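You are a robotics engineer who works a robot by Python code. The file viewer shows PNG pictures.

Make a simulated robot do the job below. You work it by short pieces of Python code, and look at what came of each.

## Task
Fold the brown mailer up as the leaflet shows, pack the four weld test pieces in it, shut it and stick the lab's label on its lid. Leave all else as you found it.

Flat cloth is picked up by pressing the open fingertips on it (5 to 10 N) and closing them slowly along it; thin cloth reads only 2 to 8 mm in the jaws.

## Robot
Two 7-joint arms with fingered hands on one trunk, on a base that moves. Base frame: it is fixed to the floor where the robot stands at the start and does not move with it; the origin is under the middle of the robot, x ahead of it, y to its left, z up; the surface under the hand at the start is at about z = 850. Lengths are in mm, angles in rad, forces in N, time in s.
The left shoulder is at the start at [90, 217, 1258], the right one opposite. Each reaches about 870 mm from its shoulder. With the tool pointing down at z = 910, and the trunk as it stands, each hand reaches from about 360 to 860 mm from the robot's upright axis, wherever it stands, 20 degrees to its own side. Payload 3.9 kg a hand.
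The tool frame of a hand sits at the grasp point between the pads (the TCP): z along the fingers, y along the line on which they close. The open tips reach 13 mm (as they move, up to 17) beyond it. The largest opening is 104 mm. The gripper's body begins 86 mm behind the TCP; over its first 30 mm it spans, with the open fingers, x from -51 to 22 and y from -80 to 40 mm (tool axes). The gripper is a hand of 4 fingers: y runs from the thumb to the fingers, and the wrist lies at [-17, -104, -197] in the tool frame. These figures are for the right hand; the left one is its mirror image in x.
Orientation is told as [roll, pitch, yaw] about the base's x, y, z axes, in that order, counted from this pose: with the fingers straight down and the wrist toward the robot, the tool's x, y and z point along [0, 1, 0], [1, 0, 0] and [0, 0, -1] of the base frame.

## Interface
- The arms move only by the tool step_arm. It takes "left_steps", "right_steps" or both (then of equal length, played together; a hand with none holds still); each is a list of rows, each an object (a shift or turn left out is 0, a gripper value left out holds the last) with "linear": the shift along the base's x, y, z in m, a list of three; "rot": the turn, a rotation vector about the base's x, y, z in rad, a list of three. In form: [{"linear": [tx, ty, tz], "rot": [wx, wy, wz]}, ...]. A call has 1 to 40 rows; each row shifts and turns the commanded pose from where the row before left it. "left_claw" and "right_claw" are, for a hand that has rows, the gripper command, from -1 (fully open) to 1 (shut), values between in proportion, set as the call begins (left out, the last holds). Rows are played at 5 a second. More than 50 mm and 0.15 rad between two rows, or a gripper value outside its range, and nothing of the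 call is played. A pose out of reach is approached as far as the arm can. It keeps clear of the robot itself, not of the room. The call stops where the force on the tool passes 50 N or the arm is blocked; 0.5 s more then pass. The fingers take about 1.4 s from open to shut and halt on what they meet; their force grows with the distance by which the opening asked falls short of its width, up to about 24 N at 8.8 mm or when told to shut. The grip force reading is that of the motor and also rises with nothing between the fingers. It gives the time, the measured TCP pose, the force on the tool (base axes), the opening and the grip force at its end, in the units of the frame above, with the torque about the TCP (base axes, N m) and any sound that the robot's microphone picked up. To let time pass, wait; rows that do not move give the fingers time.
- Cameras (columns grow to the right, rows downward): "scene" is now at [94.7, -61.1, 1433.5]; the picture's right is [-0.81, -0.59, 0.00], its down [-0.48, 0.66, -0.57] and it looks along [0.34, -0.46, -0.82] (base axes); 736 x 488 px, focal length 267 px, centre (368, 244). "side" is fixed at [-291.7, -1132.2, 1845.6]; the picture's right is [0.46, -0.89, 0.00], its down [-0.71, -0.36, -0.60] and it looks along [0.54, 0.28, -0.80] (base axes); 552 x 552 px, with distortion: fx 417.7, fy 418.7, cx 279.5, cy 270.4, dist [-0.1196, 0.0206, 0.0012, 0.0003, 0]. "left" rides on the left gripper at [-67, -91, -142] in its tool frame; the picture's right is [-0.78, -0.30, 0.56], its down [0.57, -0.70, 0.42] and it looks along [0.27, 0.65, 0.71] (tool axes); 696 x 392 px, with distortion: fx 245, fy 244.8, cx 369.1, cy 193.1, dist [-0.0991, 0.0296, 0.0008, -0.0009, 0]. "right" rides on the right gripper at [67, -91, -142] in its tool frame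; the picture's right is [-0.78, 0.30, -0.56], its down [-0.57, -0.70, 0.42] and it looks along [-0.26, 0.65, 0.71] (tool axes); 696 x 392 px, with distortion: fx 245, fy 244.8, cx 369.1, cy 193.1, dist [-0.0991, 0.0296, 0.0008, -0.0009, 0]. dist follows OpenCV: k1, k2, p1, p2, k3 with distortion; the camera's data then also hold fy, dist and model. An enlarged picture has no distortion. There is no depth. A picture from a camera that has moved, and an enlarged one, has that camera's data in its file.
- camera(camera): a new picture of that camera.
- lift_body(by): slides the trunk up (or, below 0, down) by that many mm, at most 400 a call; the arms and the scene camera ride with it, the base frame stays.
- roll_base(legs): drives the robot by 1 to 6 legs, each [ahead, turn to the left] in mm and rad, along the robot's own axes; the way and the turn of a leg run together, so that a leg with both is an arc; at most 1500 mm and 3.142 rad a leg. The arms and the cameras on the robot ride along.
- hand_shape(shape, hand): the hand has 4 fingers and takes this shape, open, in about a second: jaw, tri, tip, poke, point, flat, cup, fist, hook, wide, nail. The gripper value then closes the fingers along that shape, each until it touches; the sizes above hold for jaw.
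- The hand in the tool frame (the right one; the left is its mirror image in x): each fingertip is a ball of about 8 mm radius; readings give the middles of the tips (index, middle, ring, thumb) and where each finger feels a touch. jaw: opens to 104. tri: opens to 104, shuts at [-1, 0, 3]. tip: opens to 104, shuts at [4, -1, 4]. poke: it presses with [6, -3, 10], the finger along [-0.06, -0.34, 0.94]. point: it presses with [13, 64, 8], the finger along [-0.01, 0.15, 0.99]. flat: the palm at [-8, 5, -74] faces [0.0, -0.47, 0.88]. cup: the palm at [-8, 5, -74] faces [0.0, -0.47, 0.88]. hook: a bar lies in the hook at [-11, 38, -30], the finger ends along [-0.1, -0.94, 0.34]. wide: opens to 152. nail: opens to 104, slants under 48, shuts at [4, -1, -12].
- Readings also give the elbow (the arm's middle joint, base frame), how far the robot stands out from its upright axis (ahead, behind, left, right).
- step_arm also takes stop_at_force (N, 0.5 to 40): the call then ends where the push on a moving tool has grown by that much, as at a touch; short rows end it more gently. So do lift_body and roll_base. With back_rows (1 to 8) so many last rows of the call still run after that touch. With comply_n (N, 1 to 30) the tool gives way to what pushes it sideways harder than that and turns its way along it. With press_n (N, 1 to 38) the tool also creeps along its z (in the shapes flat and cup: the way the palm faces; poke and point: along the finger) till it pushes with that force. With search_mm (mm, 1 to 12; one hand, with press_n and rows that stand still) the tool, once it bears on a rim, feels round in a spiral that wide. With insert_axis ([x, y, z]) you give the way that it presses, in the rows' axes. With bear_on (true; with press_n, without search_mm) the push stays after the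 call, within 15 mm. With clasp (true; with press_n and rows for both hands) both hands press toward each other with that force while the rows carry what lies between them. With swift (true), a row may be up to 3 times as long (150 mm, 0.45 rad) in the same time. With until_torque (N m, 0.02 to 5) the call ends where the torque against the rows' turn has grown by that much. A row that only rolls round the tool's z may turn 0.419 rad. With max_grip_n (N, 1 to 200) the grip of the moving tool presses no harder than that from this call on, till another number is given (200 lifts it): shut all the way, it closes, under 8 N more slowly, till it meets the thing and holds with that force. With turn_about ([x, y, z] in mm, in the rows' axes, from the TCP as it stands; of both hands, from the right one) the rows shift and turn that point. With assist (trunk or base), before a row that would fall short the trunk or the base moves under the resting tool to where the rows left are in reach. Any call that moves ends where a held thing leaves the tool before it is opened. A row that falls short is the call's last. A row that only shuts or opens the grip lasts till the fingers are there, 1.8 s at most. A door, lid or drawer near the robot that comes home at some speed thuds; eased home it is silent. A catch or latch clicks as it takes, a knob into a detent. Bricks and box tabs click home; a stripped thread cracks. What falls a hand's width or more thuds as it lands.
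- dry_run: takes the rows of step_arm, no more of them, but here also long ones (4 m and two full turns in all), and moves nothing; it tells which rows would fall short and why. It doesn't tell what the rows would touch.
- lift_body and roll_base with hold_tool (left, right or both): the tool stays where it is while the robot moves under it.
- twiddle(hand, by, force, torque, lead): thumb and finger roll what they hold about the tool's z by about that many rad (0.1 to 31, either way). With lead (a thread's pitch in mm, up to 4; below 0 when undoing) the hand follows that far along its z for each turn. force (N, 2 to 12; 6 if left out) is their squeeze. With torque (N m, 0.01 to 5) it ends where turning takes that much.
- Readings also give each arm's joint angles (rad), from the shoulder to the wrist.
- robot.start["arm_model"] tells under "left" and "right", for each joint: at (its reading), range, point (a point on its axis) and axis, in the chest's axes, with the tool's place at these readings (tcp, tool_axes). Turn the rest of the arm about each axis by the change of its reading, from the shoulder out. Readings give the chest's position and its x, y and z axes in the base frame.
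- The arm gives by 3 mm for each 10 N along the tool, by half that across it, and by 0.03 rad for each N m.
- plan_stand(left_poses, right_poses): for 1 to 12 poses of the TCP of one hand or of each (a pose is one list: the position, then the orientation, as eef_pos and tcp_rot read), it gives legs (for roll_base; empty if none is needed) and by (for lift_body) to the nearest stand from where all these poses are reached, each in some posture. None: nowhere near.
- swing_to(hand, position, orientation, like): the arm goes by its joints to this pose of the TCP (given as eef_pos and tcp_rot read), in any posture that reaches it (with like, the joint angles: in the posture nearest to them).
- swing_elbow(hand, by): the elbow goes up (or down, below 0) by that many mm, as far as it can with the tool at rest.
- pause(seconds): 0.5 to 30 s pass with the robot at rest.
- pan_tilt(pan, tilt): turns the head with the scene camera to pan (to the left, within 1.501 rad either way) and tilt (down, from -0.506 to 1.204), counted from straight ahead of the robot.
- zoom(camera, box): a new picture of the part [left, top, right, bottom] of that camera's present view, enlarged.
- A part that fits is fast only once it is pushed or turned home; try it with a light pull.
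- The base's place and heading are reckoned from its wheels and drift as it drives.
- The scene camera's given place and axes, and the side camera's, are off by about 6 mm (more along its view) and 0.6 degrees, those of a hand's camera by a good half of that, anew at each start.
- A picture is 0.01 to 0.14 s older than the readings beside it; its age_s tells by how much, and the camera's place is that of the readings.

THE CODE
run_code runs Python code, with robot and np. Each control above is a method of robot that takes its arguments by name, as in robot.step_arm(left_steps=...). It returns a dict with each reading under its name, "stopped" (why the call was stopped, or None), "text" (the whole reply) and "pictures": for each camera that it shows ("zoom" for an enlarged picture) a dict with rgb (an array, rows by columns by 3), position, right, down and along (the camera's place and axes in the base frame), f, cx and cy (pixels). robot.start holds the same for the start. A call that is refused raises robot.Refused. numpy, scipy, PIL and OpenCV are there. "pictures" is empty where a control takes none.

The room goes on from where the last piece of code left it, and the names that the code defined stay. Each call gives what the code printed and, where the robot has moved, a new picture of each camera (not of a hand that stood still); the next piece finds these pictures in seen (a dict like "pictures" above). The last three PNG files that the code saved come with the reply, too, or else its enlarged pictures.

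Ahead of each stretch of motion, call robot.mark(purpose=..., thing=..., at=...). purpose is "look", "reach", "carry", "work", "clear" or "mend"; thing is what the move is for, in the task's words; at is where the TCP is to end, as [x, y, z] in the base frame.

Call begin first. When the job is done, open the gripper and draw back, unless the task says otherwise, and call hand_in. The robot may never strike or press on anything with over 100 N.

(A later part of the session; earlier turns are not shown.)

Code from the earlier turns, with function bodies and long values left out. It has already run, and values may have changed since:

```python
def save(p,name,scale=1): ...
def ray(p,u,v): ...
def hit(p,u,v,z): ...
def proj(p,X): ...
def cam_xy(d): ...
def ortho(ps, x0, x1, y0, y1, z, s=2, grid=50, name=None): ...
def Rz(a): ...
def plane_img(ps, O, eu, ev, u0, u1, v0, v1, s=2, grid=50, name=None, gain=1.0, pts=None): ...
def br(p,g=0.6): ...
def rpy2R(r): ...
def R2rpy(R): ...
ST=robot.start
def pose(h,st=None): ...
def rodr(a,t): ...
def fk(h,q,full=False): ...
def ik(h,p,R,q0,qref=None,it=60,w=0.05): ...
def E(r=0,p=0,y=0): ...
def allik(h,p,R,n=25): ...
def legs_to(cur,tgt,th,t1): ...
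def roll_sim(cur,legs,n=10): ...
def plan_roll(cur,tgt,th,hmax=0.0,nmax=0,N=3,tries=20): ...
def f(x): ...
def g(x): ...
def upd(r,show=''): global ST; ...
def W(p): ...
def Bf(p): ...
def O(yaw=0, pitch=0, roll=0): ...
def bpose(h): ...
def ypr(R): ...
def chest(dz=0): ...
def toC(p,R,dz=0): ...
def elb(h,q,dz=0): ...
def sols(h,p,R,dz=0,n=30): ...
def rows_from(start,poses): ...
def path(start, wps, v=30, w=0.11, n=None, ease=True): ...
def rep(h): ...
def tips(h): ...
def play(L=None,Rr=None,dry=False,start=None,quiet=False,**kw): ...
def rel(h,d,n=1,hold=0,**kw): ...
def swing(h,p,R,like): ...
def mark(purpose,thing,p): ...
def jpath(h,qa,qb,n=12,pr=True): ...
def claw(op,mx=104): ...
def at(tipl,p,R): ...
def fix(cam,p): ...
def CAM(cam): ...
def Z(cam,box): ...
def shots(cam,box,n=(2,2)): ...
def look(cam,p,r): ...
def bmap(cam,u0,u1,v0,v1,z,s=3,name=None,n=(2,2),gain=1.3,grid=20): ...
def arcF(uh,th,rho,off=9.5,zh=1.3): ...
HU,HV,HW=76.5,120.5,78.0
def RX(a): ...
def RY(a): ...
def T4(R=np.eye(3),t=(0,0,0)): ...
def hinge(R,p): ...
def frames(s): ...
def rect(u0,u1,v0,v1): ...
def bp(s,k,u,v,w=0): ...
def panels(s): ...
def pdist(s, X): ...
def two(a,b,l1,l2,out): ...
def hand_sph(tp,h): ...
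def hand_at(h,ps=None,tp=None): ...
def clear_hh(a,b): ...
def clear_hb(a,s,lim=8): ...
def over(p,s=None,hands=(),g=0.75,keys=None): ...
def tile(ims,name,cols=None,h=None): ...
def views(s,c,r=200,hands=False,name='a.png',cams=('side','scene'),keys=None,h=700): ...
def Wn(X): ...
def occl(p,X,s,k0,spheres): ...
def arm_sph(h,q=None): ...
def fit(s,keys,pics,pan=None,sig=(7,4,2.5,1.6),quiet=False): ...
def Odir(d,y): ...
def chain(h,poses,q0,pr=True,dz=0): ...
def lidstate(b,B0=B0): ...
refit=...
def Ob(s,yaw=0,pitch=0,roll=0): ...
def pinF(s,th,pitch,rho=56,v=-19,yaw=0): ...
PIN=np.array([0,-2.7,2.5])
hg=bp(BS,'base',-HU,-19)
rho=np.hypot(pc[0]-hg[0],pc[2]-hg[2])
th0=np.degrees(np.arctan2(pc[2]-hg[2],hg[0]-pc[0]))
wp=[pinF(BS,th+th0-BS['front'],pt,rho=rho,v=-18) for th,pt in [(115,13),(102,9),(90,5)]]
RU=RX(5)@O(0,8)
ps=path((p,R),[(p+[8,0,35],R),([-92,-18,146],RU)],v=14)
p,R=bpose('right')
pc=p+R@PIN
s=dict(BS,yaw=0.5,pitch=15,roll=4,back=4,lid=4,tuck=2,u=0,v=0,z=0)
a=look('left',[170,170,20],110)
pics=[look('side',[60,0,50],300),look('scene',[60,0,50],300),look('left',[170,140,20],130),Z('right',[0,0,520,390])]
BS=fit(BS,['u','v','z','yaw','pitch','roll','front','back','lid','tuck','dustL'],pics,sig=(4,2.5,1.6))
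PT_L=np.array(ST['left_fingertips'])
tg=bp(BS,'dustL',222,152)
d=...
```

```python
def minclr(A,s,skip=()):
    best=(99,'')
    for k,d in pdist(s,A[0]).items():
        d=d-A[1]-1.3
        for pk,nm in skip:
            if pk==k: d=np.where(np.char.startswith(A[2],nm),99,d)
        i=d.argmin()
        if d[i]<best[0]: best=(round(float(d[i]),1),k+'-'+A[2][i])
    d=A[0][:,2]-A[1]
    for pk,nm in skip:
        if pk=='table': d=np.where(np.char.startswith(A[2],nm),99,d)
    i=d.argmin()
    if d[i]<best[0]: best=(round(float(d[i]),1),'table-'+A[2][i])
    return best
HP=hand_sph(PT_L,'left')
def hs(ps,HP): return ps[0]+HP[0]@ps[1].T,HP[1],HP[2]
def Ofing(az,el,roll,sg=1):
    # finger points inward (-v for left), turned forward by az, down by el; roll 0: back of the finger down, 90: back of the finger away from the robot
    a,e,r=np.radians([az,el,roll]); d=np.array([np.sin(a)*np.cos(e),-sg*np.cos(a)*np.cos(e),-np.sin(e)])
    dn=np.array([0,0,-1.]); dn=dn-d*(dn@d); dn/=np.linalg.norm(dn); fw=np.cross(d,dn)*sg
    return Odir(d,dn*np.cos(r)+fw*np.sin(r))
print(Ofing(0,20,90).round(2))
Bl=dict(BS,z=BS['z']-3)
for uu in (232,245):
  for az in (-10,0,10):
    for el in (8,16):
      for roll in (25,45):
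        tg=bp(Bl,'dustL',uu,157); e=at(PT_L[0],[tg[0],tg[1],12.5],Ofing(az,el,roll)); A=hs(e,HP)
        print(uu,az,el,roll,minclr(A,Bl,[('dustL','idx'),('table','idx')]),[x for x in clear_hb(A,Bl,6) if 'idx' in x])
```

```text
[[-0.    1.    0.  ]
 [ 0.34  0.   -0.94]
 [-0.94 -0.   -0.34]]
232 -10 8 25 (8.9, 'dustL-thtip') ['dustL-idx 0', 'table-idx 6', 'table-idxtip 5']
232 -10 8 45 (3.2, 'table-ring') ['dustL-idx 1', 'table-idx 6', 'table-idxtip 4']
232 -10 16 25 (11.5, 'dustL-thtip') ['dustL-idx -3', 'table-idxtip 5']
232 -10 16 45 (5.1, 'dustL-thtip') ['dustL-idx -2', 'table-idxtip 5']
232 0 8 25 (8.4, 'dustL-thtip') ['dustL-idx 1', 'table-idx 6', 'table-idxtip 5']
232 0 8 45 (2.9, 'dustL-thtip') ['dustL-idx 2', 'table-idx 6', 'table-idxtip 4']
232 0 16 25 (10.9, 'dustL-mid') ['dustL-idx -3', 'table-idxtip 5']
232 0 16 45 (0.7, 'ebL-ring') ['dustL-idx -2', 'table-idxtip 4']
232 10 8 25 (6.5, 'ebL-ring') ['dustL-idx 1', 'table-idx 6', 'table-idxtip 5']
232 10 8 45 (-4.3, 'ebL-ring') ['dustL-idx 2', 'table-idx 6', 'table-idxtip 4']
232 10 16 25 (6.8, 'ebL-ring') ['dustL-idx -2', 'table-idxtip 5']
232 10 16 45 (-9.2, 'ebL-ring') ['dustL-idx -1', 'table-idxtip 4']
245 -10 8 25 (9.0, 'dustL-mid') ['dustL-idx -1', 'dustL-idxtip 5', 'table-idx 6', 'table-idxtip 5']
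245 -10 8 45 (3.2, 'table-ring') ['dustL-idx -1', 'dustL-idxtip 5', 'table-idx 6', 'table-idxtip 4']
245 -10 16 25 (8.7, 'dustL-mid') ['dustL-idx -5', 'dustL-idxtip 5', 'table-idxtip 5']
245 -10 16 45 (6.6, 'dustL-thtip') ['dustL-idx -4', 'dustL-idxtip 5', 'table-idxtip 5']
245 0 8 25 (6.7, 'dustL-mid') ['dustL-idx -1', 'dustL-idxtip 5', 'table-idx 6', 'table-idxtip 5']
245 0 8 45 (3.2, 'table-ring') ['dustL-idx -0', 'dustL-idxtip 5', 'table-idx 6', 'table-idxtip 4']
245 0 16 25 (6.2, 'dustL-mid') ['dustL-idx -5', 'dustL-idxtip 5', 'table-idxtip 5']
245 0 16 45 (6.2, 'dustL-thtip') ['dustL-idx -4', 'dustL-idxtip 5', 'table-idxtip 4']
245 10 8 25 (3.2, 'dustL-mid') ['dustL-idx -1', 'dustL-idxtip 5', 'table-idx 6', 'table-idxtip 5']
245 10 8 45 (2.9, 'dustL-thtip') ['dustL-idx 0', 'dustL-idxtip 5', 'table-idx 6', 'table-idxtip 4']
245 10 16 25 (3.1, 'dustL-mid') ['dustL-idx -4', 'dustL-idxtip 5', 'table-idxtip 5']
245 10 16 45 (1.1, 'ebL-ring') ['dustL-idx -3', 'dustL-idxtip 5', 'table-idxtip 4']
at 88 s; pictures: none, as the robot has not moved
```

```python
R1=Ofing(0,9,28); tg=bp(Bl,'dustL',234,156); tg[2]=12.5; print(tg)
e=at(PT_L[0],tg,R1); e0=at(PT_L[0],tg+[0,42,3],R1)
ps=path(bpose('left'),[at(PT_L[0],tg+[-8,62,18],R1),e0,e],v=12)
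for k in range(0,len(ps),2): print(k,minclr(hs(ps[k],HP),Bl))
r=play(ps,None,dry=True)
if 'every row is in reach' in r['text']:
    mark('reach','brown mailer lid',e[0])
    play(ps,None); print(tips('left').round(1))
    a=look('left',tg,70); b=look('scene',tg,90); c=look('side',tg,90)
    tile([br(a,.6),br(b,.7),br(c,.7)],'a.png',2,h=500)
```

```text
[204.18747701 145.32683422  12.5       ]
0 (43.0, 'inL-palm')
2 (38.4, 'table-idxtip')
4 (23.2, 'table-idxtip')
6 (8.7, 'table-idxtip')
8 (5.6, 'table-idxtip')
10 (3.5, 'dustL-idx')
every row is in reach
left fingertips at the last pose, as now bent (base frame): [[553.0, -442.0, 864.0], [535.0, -372.0, 923.0], [524.0, -357.0, 918.0], [556.0, -418.0, 899.0]]
  > right_touch: [[7.3, 0.3, 3.5], [-10.9, -0.8, 2.7], [-29.4, -1.6, -1.2], [0.1, -3.1, 1.7]]
left t=91 pos [162.2 138.2  62.3] ypr [ 15.9  60.8 -71.7] F [-0.2  0.2 -0.1] T [-0.01 -0.01 -0.01] open 0.0 grip 0.0 q [ 0.52  0.27  0.13  1.29  1.03 -1.5   1.32]
[[204.3 145.4  13. ]
 [149.8 192.6  71.9]
 [130.7 199.9  66.3]
 [192.4 166.4  49.1]]
at 91 s; pictures: scene, left, side, a.png
```

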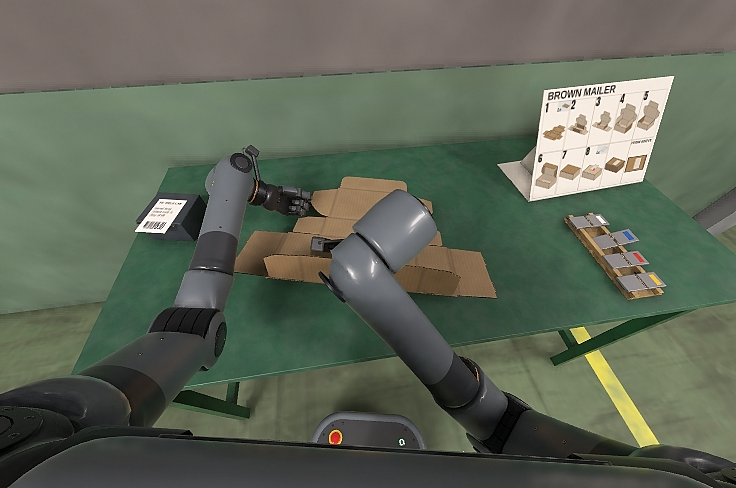

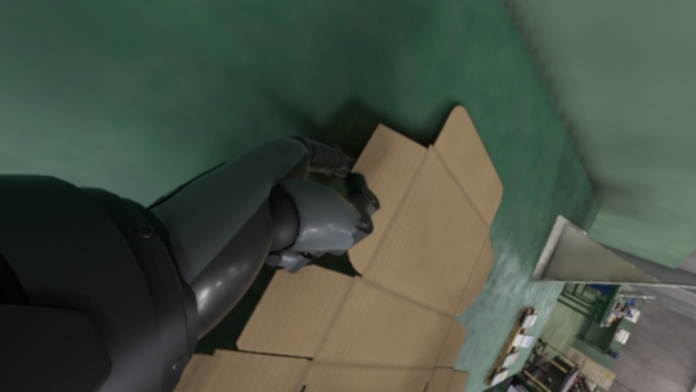

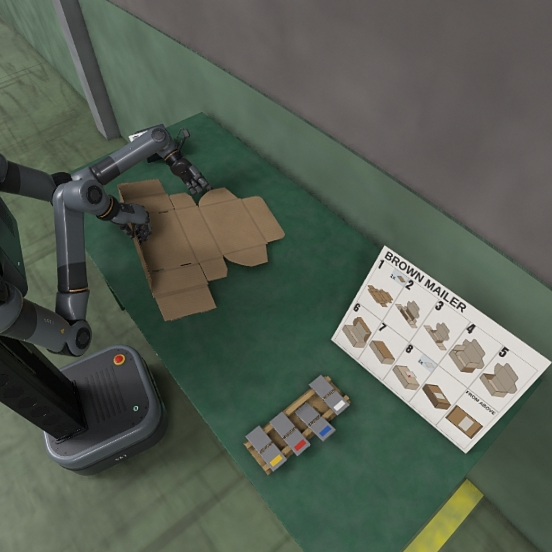

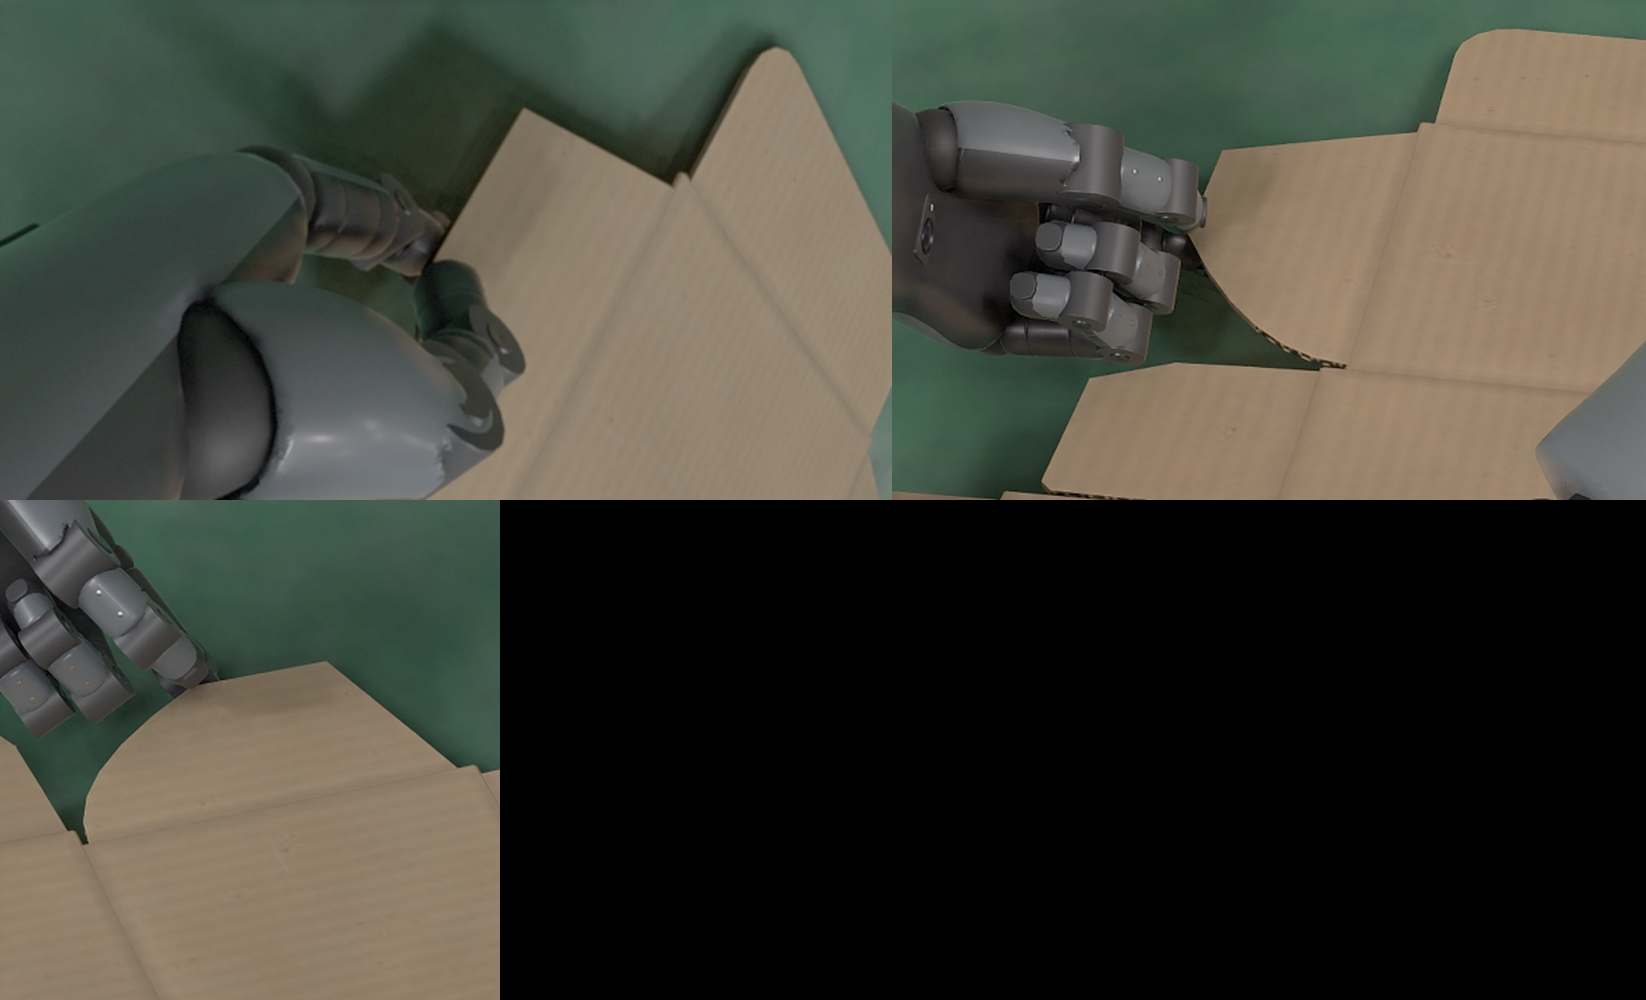

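```python
p,R=bpose('right'); tgt=np.array([-104,-18,59.5])
mark('carry','brown mailer',tgt)
play(None,path((p,R),[(tgt,O(0.3,4))],v=14)); rep('left')
s=dict(u=-30,v=0,yaw=0,front=90,back=8,lid=0,dustL=5)
refit(['u','v','yaw','front','back','lid','dustL'],s=s,r=300,c=[60,0,30],sig=(10,6,4,2.5,1.6))
JAW_R=np.array([[12,59,3],[-11,60,4],[-35,60,0],[0,-60,1.]])
hp=(bp(BS,'base',-70,-20)*[1,1,0]+[0,0,18],Ob(BS,0,4)); print(clear_hb(hand_at('right',hp,JAW_R),BS,14))
```

```text
> left_touch: [[-16.0, 49.6, -23.0], -, -, -]
  > right_touch: [[6.8, -1.0, 4.1], [-10.4, -1.1, 4.1], [-29.1, -2.7, 0.0], [0.0, -3.9, 1.9]]
right t=93 pos [-103.4  -19.4   60.2] ypr [0.6 4.2 0.3] F [ 0.6 -0.1 -0.1] T [ 0.01 -0.04 -0.04] open 0.0 grip 24.3 q [ 0.09  0.16 -0.99  2.16 -0.32 -1.75  0.92]
left t=93 pos [162.1 137.9  62.1] ypr [ 15.8  60.7 -71.8] F [-0.1  0.  -0.4] T [-0.02  0.03  0.01] open 0.0 grip 0.0 q [ 0.52  0.27  0.13  1.29  1.03 -1.49  1.32]
{'u': -31.2, 'v': 2.6, 'yaw': -2.5, 'front': 91.1, 'back': 11.7, 'lid': -5.3, 'dustL': 3.4} n 1296 med 0.7
['base-idx 10', 'base-idxtip 0', 'base-mid 9', 'base-midtip -1', 'base-ring 12', 'base-ringtip 3', 'front-thenar 12', 'table-idx 12', 'table-idxtip 3', 'table-mid 11', 'table-midtip 2', 'table-ringtip 6', 'table-thtip 13']
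at 93 s; pictures: scene, right, side, a.png
```

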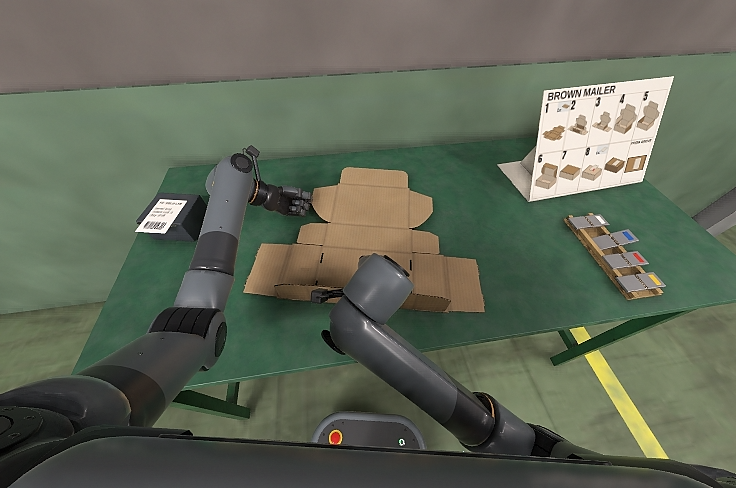

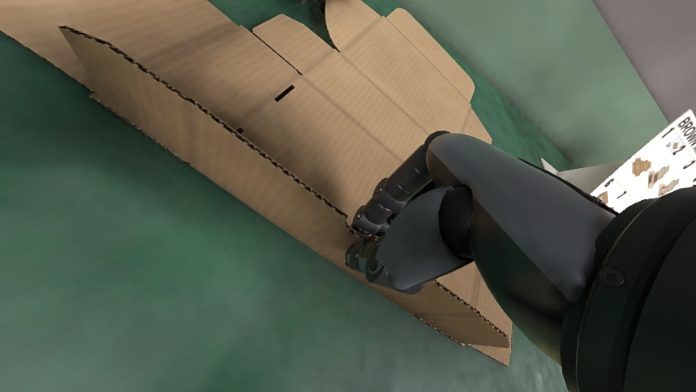

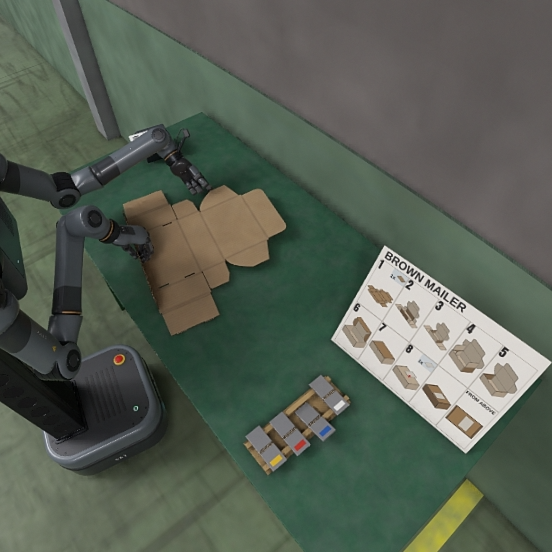

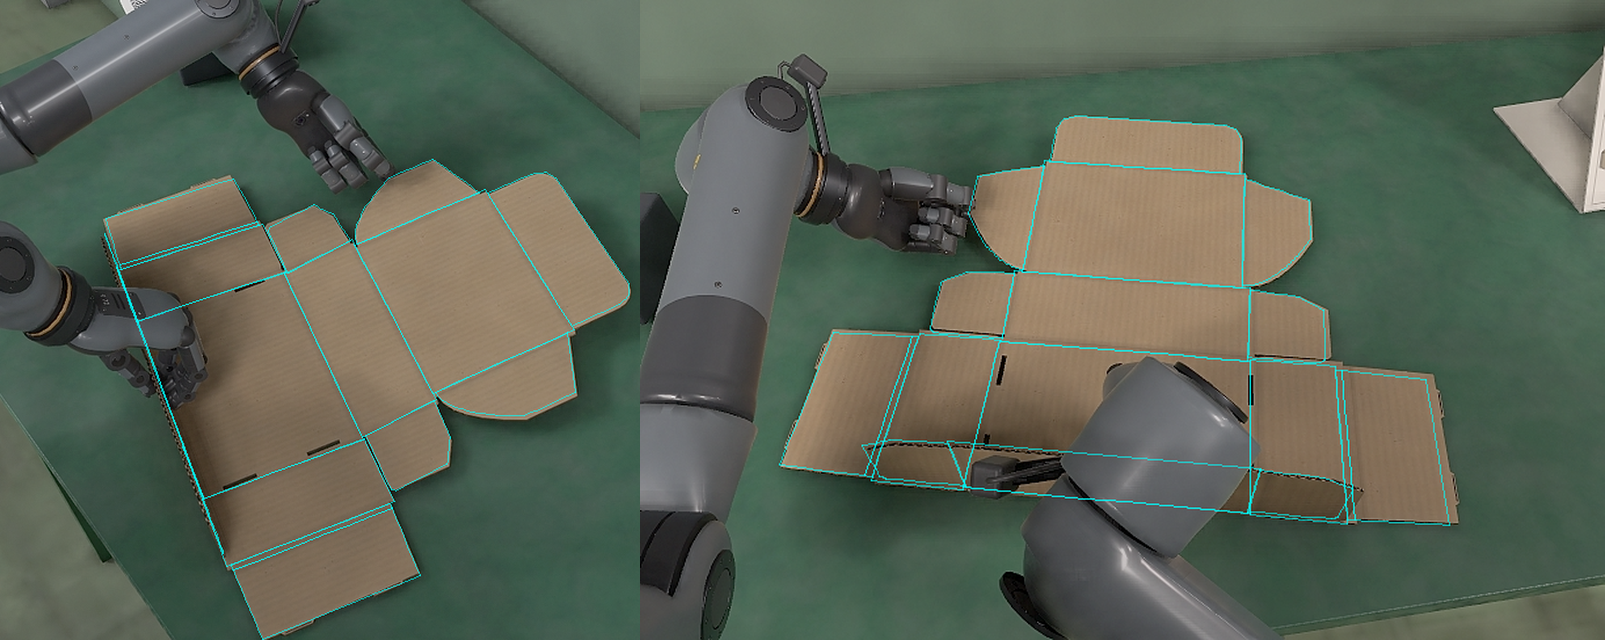

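```python
mark('reach','brown mailer base',hp[0])
p,R=bpose('right')
play(None,[(p,R)]*3+path((p,R),[(hp[0]+[0,0,12],hp[1])],v=10),right_claw=-1)
r=rel('right',[0,0,-16],n=4,stop_at_force=4); print(tips('right').round(1))
r=rel('right',[0,0,0],n=4,press_n=14,bear_on=True,insert_axis=[0,0,-1]); print(tips('right').round(1)); rep('left')
refit(['u','v','yaw','front','back','lid','dustL'],r=300,c=[60,0,30],sig=(6,4,2.5,1.6))
t=tips('left')[0]; F=frames(BS)['dustL']; print('tip in flap',((t-F[:3,3])@F[:3,:3]).round(1))
```

```text
> left_touch: [[-16.1, 50.0, -21.2], -, -, -]
right t=96 pos [-101.4  -12.5   31.2] ypr [-2.4  4.1 -0.1] F [-0.1  0.8 -0.6] T [ 0.03 -0.02  0.01] open 93.9 grip 0.0 q [ 0.07  0.16 -1.01  2.08 -0.37 -1.69  1.  ]
STOPPED: stopped in row 4 (right hand): the force on the tool changed by as much as was asked; the commanded pose now lies on the row's line, as far along as the tool got
  > left_touch: [[-16.1, 51.2, -19.1], -, -, -]
  > right_touch: [-, [-11.0, 63.2, 11.5], -, -]
right t=98 pos [-103.1  -13.3   20.4] ypr [-2.4  3.7 -0.1] F [ 0.3 -0.8  1.5] T [ 0.   -0.07  0.02] open 93.9 grip 0.0 q [ 0.11  0.22 -1.04  2.07 -0.33 -1.68  1.07]
[[ -44.3   -3.3   14.3]
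 [ -43.9  -26.5   13.2]
 [ -44.9  -50.4   17.2]
 [-163.4  -10.8   23.7]]
  > left_touch: [[-15.4, 52.0, -18.9], -, -, -]
  > right_touch: [-, [-10.6, 62.2, 12.6], -, -]
right t=99 pos [-101.2  -13.1   16.6] ypr [-2.7  2.2 -0.2] F [-1.3 -1.3 12.4] T [-0.21 -0.76 -0.17] open 93.3 grip 0.1 q [ 0.1   0.22 -1.06  2.06 -0.36 -1.65  1.09]
[[ -42.2   -3.4   12. ]
 [ -43.2  -27.4   10.2]
 [ -43.2  -50.5   15. ]
 [-161.5  -10.2   18.3]]
left t=99 pos [161.3 137.5  62.6] ypr [ 15.8  60.7 -71.7] F [ 1.4  0.3 -1.5] T [ 0.02  0.   -0.02] open 0.0 grip 0.0 q [ 0.52  0.27  0.13  1.29  1.03 -1.5   1.32]
{'u': -32.8, 'v': -2.0, 'yaw': -2.5, 'front': 91.3, 'back': 6.8, 'lid': 0.1, 'dustL': 8.4} n 1532 med 0.5
tip in flap [228.5 155.2 -12.8]
at 100 s; pictures: scene, right, side, a.png
```

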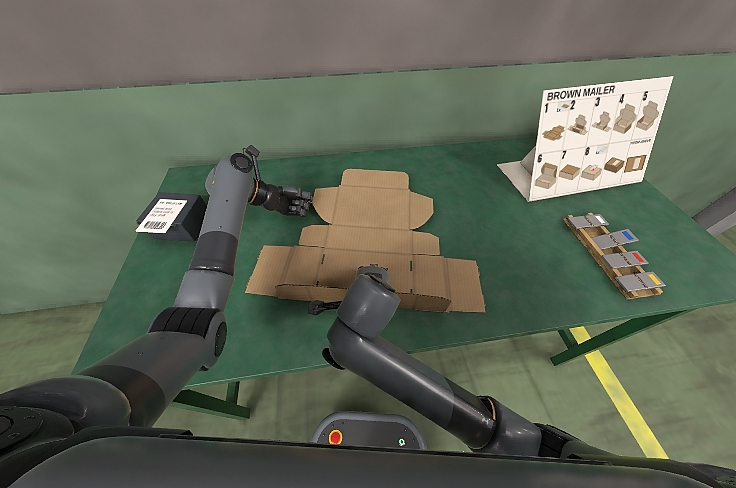

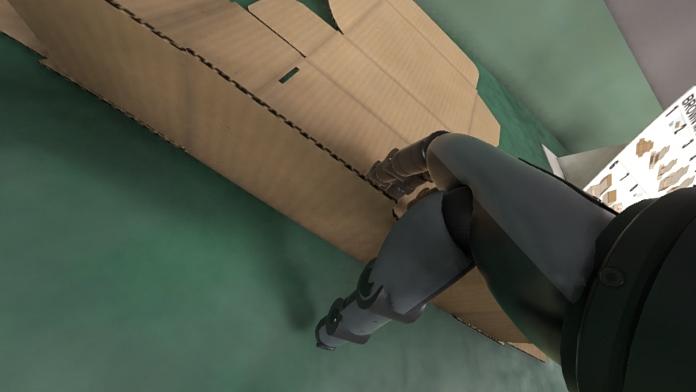

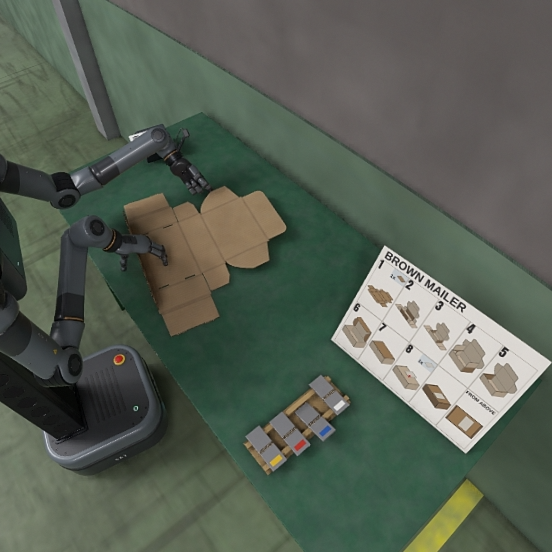

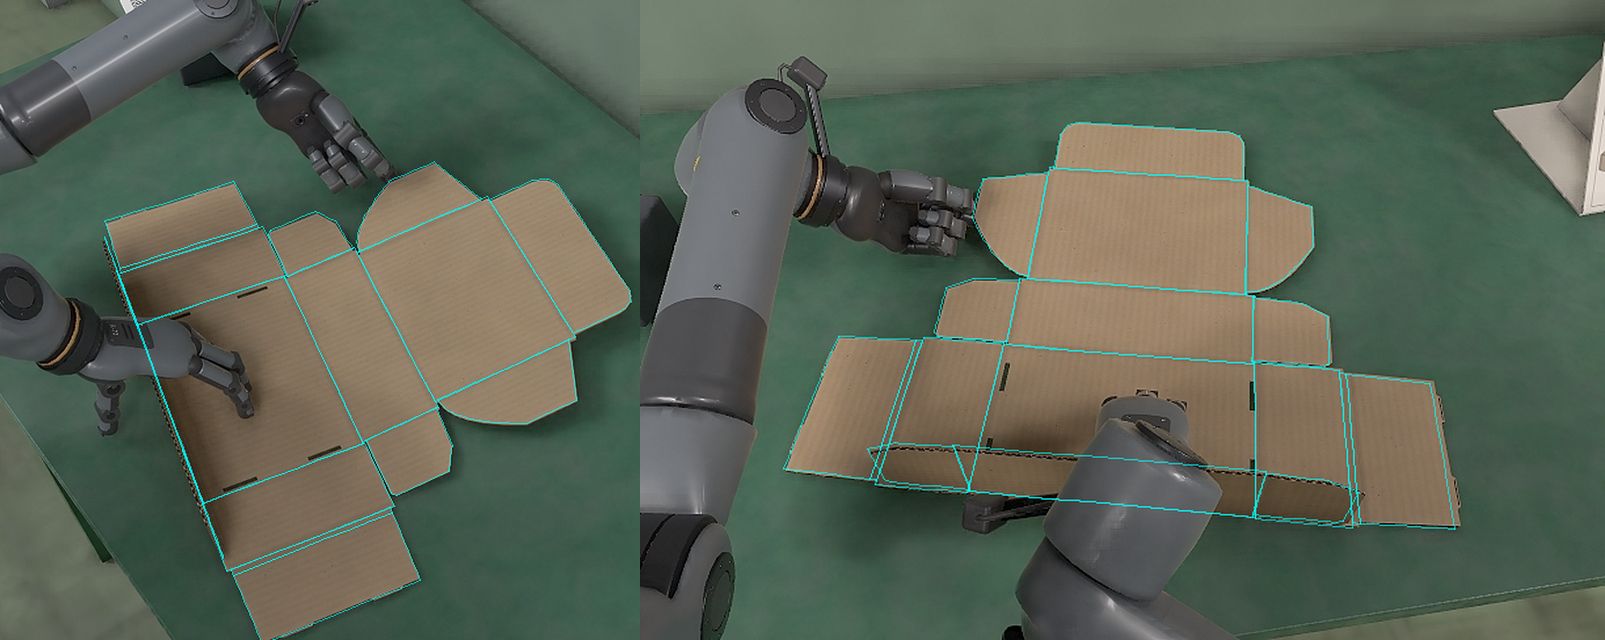

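```python
B0=dict(BS); Y0=Rz(np.radians(B0['yaw']))
plan=[(18,7,12,226,152,(0,7,45)),(36,16,19,224,149,(0,6,70)),(55,19,19,220,146,(-4,8,88)),(75,19,17,215,143,(-8,14,96)),(95,18,15,210,140,(-12,20,100)),(112,16,14,206,138,(-14,24,104)),(128,12,14,204,137,(-15,26,108))]
wpL=[]; Hr=hand_at('right')
for b,l,du,uu,vv,o in plan:
    s=dict(B0,back=b,lid=l,dustL=du); t=bp(s,'dustL',uu,vv,-10); e=at(PT_L[0],t,Y0@Ofing(*o)); wpL.append(e); A=hs(e,HP)
    print(b,t.round(),clear_hb(A,s,9),clear_hh(A,Hr),[x for x in clear_hb(Hr,s,5) if x[:4] in('lid-','tuck','back','dust')])
chain('left',wpL,ST['left_joint angles'])
ps=path(bpose('left'),wpL,v=14); print(len(ps)); r=play(ps,None,dry=True)
```

```text
18 [190. 142.  55.] ['dustL-idx -1', 'dustL-idxtip 1'] (np.float64(227.8), 'ring', 'idx') []
36 [153. 140. 104.] ['dustL-idx 3', 'dustL-idxtip 1', 'dustL-thtip 7'] (np.float64(210.5), 'ring', 'idx') []
55 [111. 139. 129.] ['dustL-idx 3', 'dustL-idxtip 1', 'dustL-thtip 4'] (np.float64(195.5), 'th', 'idx') []
75 [ 66. 138. 137.] ['dustL-idx 4', 'dustL-idxtip 1', 'dustL-th 9', 'dustL-thtip 1'] (np.float64(179.5), 'idxtip', 'idx') []
95 [ 23. 137. 131.] ['dustL-idx 5', 'dustL-idxtip 1', 'dustL-th 2', 'dustL-thtip -5'] (np.float64(152.4), 'idxtip', 'idx') []
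112 [ -9. 137. 116.] ['dustL-idx 6', 'dustL-idxtip 1', 'dustL-th -5', 'dustL-thtip -8'] (np.float64(133.9), 'idxtip', 'idx') []
128 [-34. 137.  97.] ['dustL-idx 7', 'dustL-idxtip 1', 'dustL-th -10', 'dustL-thtip -3'] (np.float64(123.7), 'idxtip', 'idx') ['lid-mid 0', 'lid-palm 3', 'lid-wrist 2', 'tuck-wrist -36']
   [ 0.38  0.25  0.18  1.5   1.12 -1.43  1.09] err 0 0.00 margin 0.57 elbow [-285.  257.  139.] wrist [ 57. 331. 175.]
   [ 0.17  0.19  0.26  1.72  1.29 -1.32  0.69] err 0 0.00 margin 0.59 elbow [-344.  247.  113.] wrist [ -7. 340. 153.]
   [ 0.09  0.17  0.32  1.76  1.5  -1.36  0.31] err 0 0.00 margin 0.58 elbow [-370.  247.  108.] wrist [-35. 355. 132.]
   [ 0.01  0.22  0.32  1.84  1.59 -1.42  0.14] err 0 0.00 margin 0.59 elbow [-394.  261.  107.] wrist [-59. 367. 138.]
   [-0.06  0.28  0.31  1.9   1.65 -1.48  0.02] err 0 0.00 margin 0.53 elbow [-418.  276.  110.] wrist [-81. 376. 142.]
   [-0.13  0.3   0.3   1.92  1.69 -1.5  -0.11] err 0 0.00 margin 0.51 elbow [-438.  284.  113.] wrist [-99. 381. 132.]
   [-0.18  0.32  0.29  1.9   1.73 -1.52 -0.26] err 0 0.00 margin 0.49 elbow [-453.  287.  115.] wrist [-114.  385.  110.]
24
every row is in reach
left fingertips at the last pose, as now bent (base frame): [[353.0, -316.0, 946.0], [371.0, -226.0, 931.0], [383.0, -221.0, 916.0], [353.0, -274.0, 953.0]]
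at 102 s; pictures: scene, left, side
```

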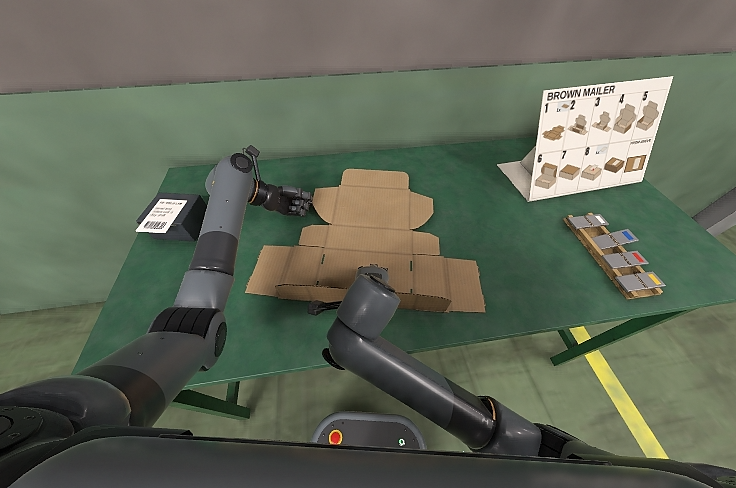

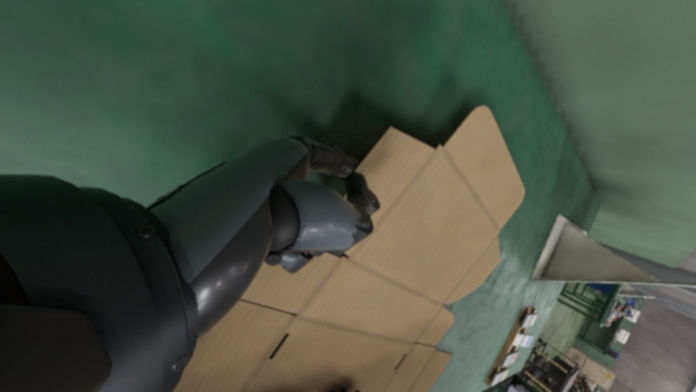

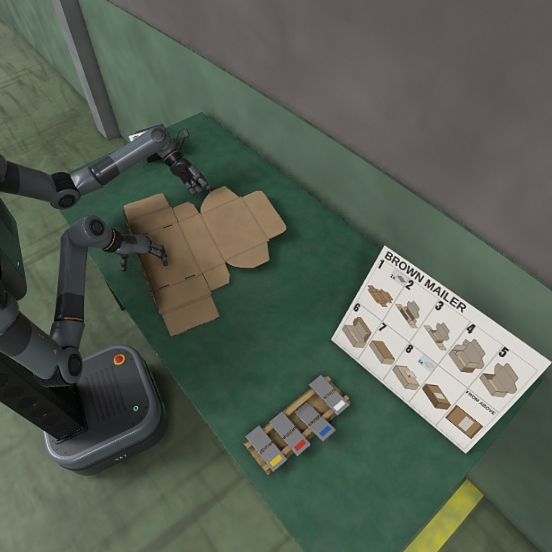

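```python
import itertools
for b,l,du,uu,vv in [(75,19,18,215,146),(95,18,17,212,145),(112,16,16,208,143),(128,12,16,206,142)]:
    s=dict(B0,back=b,lid=l,dustL=du); t=bp(s,'dustL',uu,vv,-10); out=[]
    for o in itertools.product((-30,-20,-10,0),(10,20,30,40,50),(90,105,120,135)):
        e=at(PT_L[0],t,Y0@Ofing(*o)); A=hs(e,HP); c=minclr(A,s,[('dustL','idx')]); out.append((c,o,round((e[0]+e[1]@[17,-104,-197])[2])))
    out.sort(key=lambda x:-min(x[0][0],12)+0.002*abs(x[1][0])+0.002*x[1][2]); print(b); [print('   ',x) for x in out[:7]]
```

```text
75
    ((12.1, 'dustL-thtip'), (-30, 20, 135), 72)
    ((11.5, 'dustL-thtip'), (-30, 30, 135), 114)
    ((10.4, 'dustL-thtip'), (-30, 40, 135), 156)
    ((9.7, 'dustL-thtip'), (-30, 50, 135), 198)
    ((8.1, 'dustL-thtip'), (-30, 10, 120), 62)
    ((8.0, 'dustL-thtip'), (-20, 20, 135), 72)
    ((7.6, 'dustL-thtip'), (0, 50, 90), 268)
95
    ((10.6, 'dustL-thtip'), (-30, 50, 135), 193)
    ((10.0, 'dustL-thtip'), (-30, 30, 135), 109)
    ((10.0, 'dustL-thtip'), (-30, 40, 135), 151)
    ((9.7, 'dustL-thtip'), (-30, 20, 135), 67)
    ((5.6, 'dustL-thtip'), (-30, 10, 120), 57)
    ((5.5, 'dustL-thtip'), (-30, 40, 120), 174)
    ((5.3, 'dustL-thtip'), (-30, 50, 120), 212)
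112
    ((11.5, 'dustL-thtip'), (-30, 50, 135), 177)
    ((10.1, 'dustL-thtip'), (-30, 40, 135), 135)
    ((8.8, 'dustL-thtip'), (-30, 30, 135), 93)
    ((7.9, 'dustL-thtip'), (-30, 50, 120), 196)
    ((6.6, 'dustL-thtip'), (-30, 40, 120), 158)
    ((5.5, 'dustL-thtip'), (-20, 50, 135), 177)
    ((5.0, 'dustL-thtip'), (-30, 30, 120), 119)
128
    ((13.3, 'dustL-thtip'), (-30, 50, 135), 157)
    ((10.8, 'dustL-thtip'), (-30, 40, 135), 116)
    ((9.9, 'dustL-th'), (-30, 50, 120), 177)
    ((8.5, 'dustL-thtip'), (-30, 30, 135), 74)
    ((8.0, 'dustL-th'), (-30, 40, 120), 139)
    ((7.7, 'dustL-th'), (-20, 50, 135), 157)
    ((7.0, 'dustL-th'), (-30, 50, 105), 201)
at 102 s; pictures: none, as the robot has not moved
```

```python
plan=[(18,7,12,226,152,(-2,9,45)),(36,16,19,224,150,(-8,12,70)),(55,19,19,220,148,(-16,20,95)),(75,19,18,215,146,(-25,32,115)),(95,18,17,212,145,(-30,42,126)),(112,16,16,208,143,(-30,47,128)),(128,12,16,206,142,(-30,50,128))]
wpL=[]
for b,l,du,uu,vv,o in plan:
    s=dict(B0,back=b,lid=l,dustL=du); t=bp(s,'dustL',uu,vv,-10); e=at(PT_L[0],t,Y0@Ofing(*o)); wpL.append(e); A=hs(e,HP)
    print(b,t.round(),clear_hb(A,s,9),clear_hh(A,Hr))
chain('left',wpL,ST['left_joint angles'])
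r=play(path(bpose('left'),wpL,v=14),None,dry=True)
if 'every row is in reach' in r['text']:
    mark('work','brown mailer back wall',wpL[-1][0])
    play(path(bpose('left'),wpL[:4],v=13),None); rep('right')
    refit(['u','v','yaw','back','lid','tuck','dustL','dustR'],s=dict(B0,back=75,lid=19,dustL=18),r=260,c=[20,0,120],sig=(14,9,6,4,2.5,1.6))
    t=tips('left')[0]; F=frames(BS)['dustL']; print('tip in flap',((t-F[:3,3])@F[:3,:3]).round(1))
```

```text
18 [190. 142.  55.] ['dustL-idx -1', 'dustL-idxtip 1'] (np.float64(230.4), 'ring', 'idx')
36 [153. 141. 104.] ['dustL-idx 3', 'dustL-idxtip 1', 'dustL-thtip 6'] (np.float64(221.9), 'th', 'idx')
55 [110. 141. 129.] ['dustL-idx 4', 'dustL-idxtip 1', 'dustL-th 9', 'dustL-thtip 2'] (np.float64(207.2), 'idxtip', 'idx')
75 [ 64. 141. 137.] ['dustL-idx 6', 'dustL-idxtip 1', 'dustL-th 7', 'dustL-thtip 2'] (np.float64(180.7), 'idxtip', 'idx')
95 [ 20. 142. 132.] ['dustL-idx 8', 'dustL-idxtip 1', 'dustL-thtip 7'] (np.float64(155.2), 'idxtip', 'idx')
112 [-12. 142. 116.] ['dustL-idx 8', 'dustL-idxtip 1'] (np.float64(137.4), 'idxtip', 'idx')
128 [-37. 142.  96.] ['dustL-idx 9', 'dustL-idxtip 1'] (np.float64(127.9), 'idxtip', 'idx')
   [ 0.4   0.27  0.17  1.48  1.12 -1.46  1.07] err 0 0.00 margin 0.55 elbow [-280.  260.  144.] wrist [ 63. 331. 182.]
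   [ 0.27  0.27  0.25  1.63  1.32 -1.44  0.62] err 0 0.00 margin 0.57 elbow [-317.  267.  128.] wrist [ 21. 355. 173.]
   [ 0.26  0.3   0.32  1.56  1.54 -1.56  0.05] err 0 0.00 margin 0.45 elbow [-318.  277.  131.] wrist [ 17. 383. 154.]
   [ 0.35  0.37  0.31  1.41  1.66 -1.77 -0.41] err 0 0.00 margin 0.24 elbow [-294.  294.  148.] wrist [ 42. 400. 157.]
   [ 0.34  0.42  0.27  1.44  1.69 -1.88 -0.65] err 0 0.00 margin 0.13 elbow [-296.  305.  152.] wrist [ 44. 399. 172.]
   [ 0.24  0.43  0.25  1.58  1.69 -1.86 -0.7 ] err 0 0.00 margin 0.15 elbow [-327.  312.  142.] wrist [ 15. 395. 173.]
   [ 0.14  0.45  0.22  1.68  1.68 -1.83 -0.74] err 0 0.00 margin 0.18 elbow [-356.  319.  136.] wrist [-12. 392. 165.]
every row is in reach
left fingertips at the last pose, as now bent (base frame): [[355.0, -311.0, 946.0], [415.0, -240.0, 949.0], [434.0, -242.0, 942.0], [370.0, -272.0, 955.0]]
  > left_touch: [[-17.2, 60.1, 4.3], -, -, -]
  > right_touch: [-, [-11.0, 63.1, 11.4], -, -]
left t=108 pos [ 27.5 184.7 104.2] ypr [-41.1 -21.  -55.6] F [1.7 0.3 1.5] T [-0.03  0.05  0.09] open 96.3 grip 0.0 q [ 0.35  0.36  0.33  1.41  1.65 -1.78 -0.41]
right t=108 pos [-101.7  -12.9   16.5] ypr [-2.7  2.  -0.1] F [-3.2 -2.2 13.1] T [-0.26 -0.77 -0.2 ] open 93.5 grip 0.0 q [ 0.1   0.22 -1.06  2.06 -0.36 -1.65  1.09]
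{'u': -32.7, 'v': -3.7, 'yaw': -2.3, 'back': 78.2, 'lid': 5.9, 'tuck': 2.7, 'dustL': 25.0, 'dustR': 0.2} n 1588 med 0.7
tip in flap [212.9 151.3  -9.8]
at 109 s; pictures: scene, left, side, a.png
```

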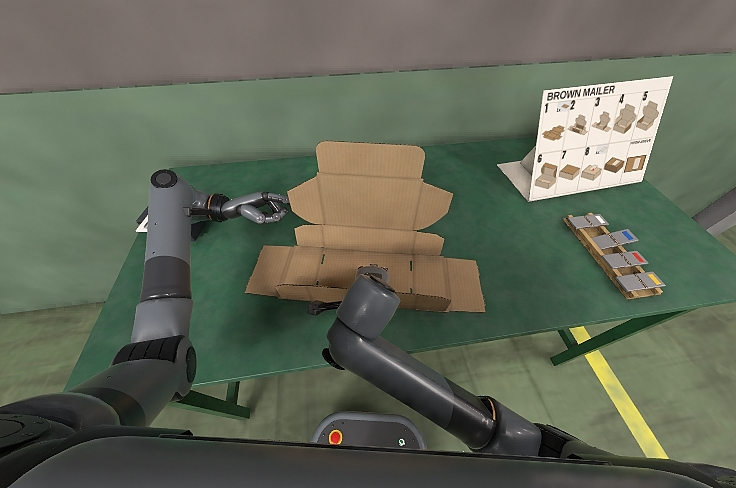

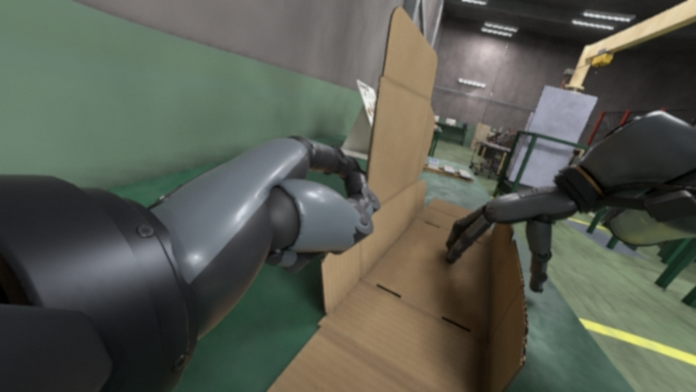

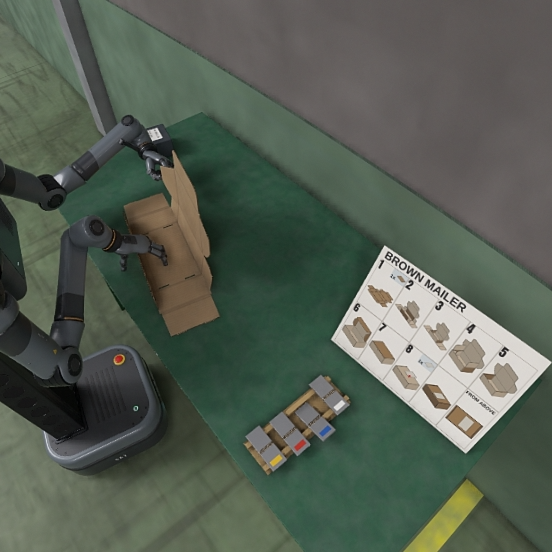

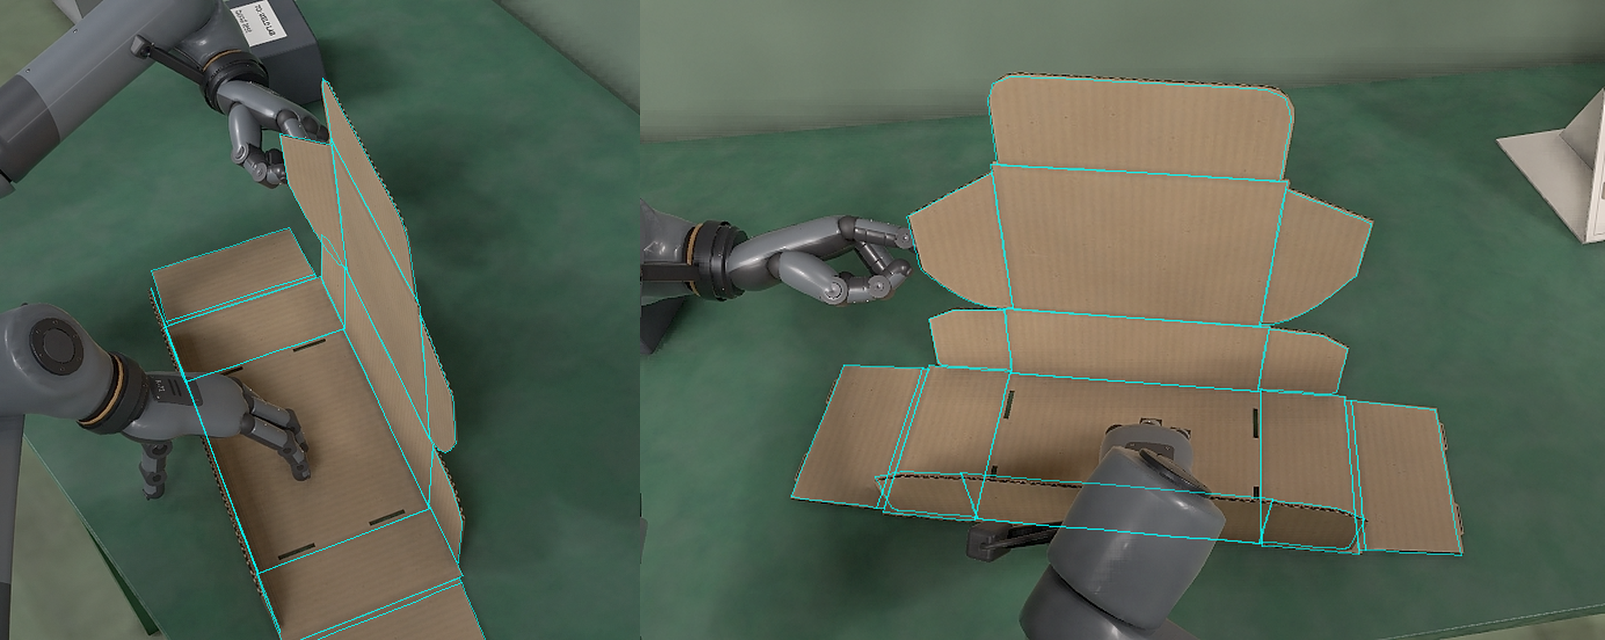

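```python
B0=dict(BS)
plan=[(93,6,24,211,142,(-30,40,126)),(108,6,23,209,136,(-32,46,130)),(124,6,23,208,134,(-33,50,131))]
wpL=[]; Hr=hand_at('right')
for b,l,du,uu,vv,o in plan:
    s=dict(B0,back=b,lid=l,dustL=du); t=bp(s,'dustL',uu,vv,-9.5); e=at(PT_L[0],t,Y0@Ofing(*o)); wpL.append(e); A=hs(e,HP)
    print(b,t.round(),clear_hb(A,s,9),clear_hh(A,Hr),[x for x in clear_hb(Hr,s,5) if x[:4] in('lid-','tuck','back','dust')])
ps=path(bpose('left'),wpL,v=12)
r=play(ps,None,dry=True)
if 'every row is in reach' in r['text']:
    mark('work','brown mailer back wall',wpL[-1][0])
    play(ps,None); rep('right')
    refit(['u','v','yaw','back','lid','tuck','dustL','dustR'],s=s,r=260,c=[-20,0,100],sig=(14,9,6,4,2.5,1.6))
    t=tips('left')[0]; F=frames(BS)['dustL']; print('tip in flap',((t-F[:3,3])@F[:3,:3]).round(1))
```

```text
93 [ 32. 137. 134.] ['dustL-idx 7', 'dustL-idxtip 0'] (np.float64(158.2), 'idxtip', 'idx') []
108 [  2. 133. 125.] ['dustL-idx 8', 'dustL-idxtip 0'] (np.float64(136.8), 'idxtip', 'idx') []
124 [-29. 132. 107.] ['dustL-idx 8', 'dustL-idxtip 0'] (np.float64(121.3), 'idxtip', 'idx') ['tuck-wrist 4']
every row is in reach
left fingertips at the last pose, as now bent (base frame): [[355.0, -323.0, 954.0], [422.0, -260.0, 957.0], [440.0, -264.0, 951.0], [374.0, -287.0, 964.0]]
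  > left_touch: [[-14.7, 62.2, 4.8], -, -, -]
  > right_touch: [-, [-11.5, 63.5, 11.4], -, -]
left t=113 pos [-37.8 187.9  73.4] ypr [-68.9 -25.  -32.5] F [ 1.1  1.7 -0.2] T [-0.06  0.05  0.09] open 0.1 grip 0.1 q [ 0.22  0.59  0.08  1.59  1.83 -1.76 -0.8 ]
right t=113 pos [-101.9  -13.    16.5] ypr [-2.7  1.9  0. ] F [-3.7 -0.7 15.1] T [-0.22 -0.86 -0.14] open 93.9 grip 0.0 q [ 0.1   0.22 -1.06  2.06 -0.36 -1.65  1.09]
{'u': -33.2, 'v': -1.9, 'yaw': -2.3, 'back': 120.6, 'lid': 11.8, 'tuck': -7.1, 'dustL': 18.6, 'dustR': -2.0} n 1464 med 0.9
tip in flap [208.2 135.   -5.8]
at 114 s; pictures: scene, left, side, a.png
```

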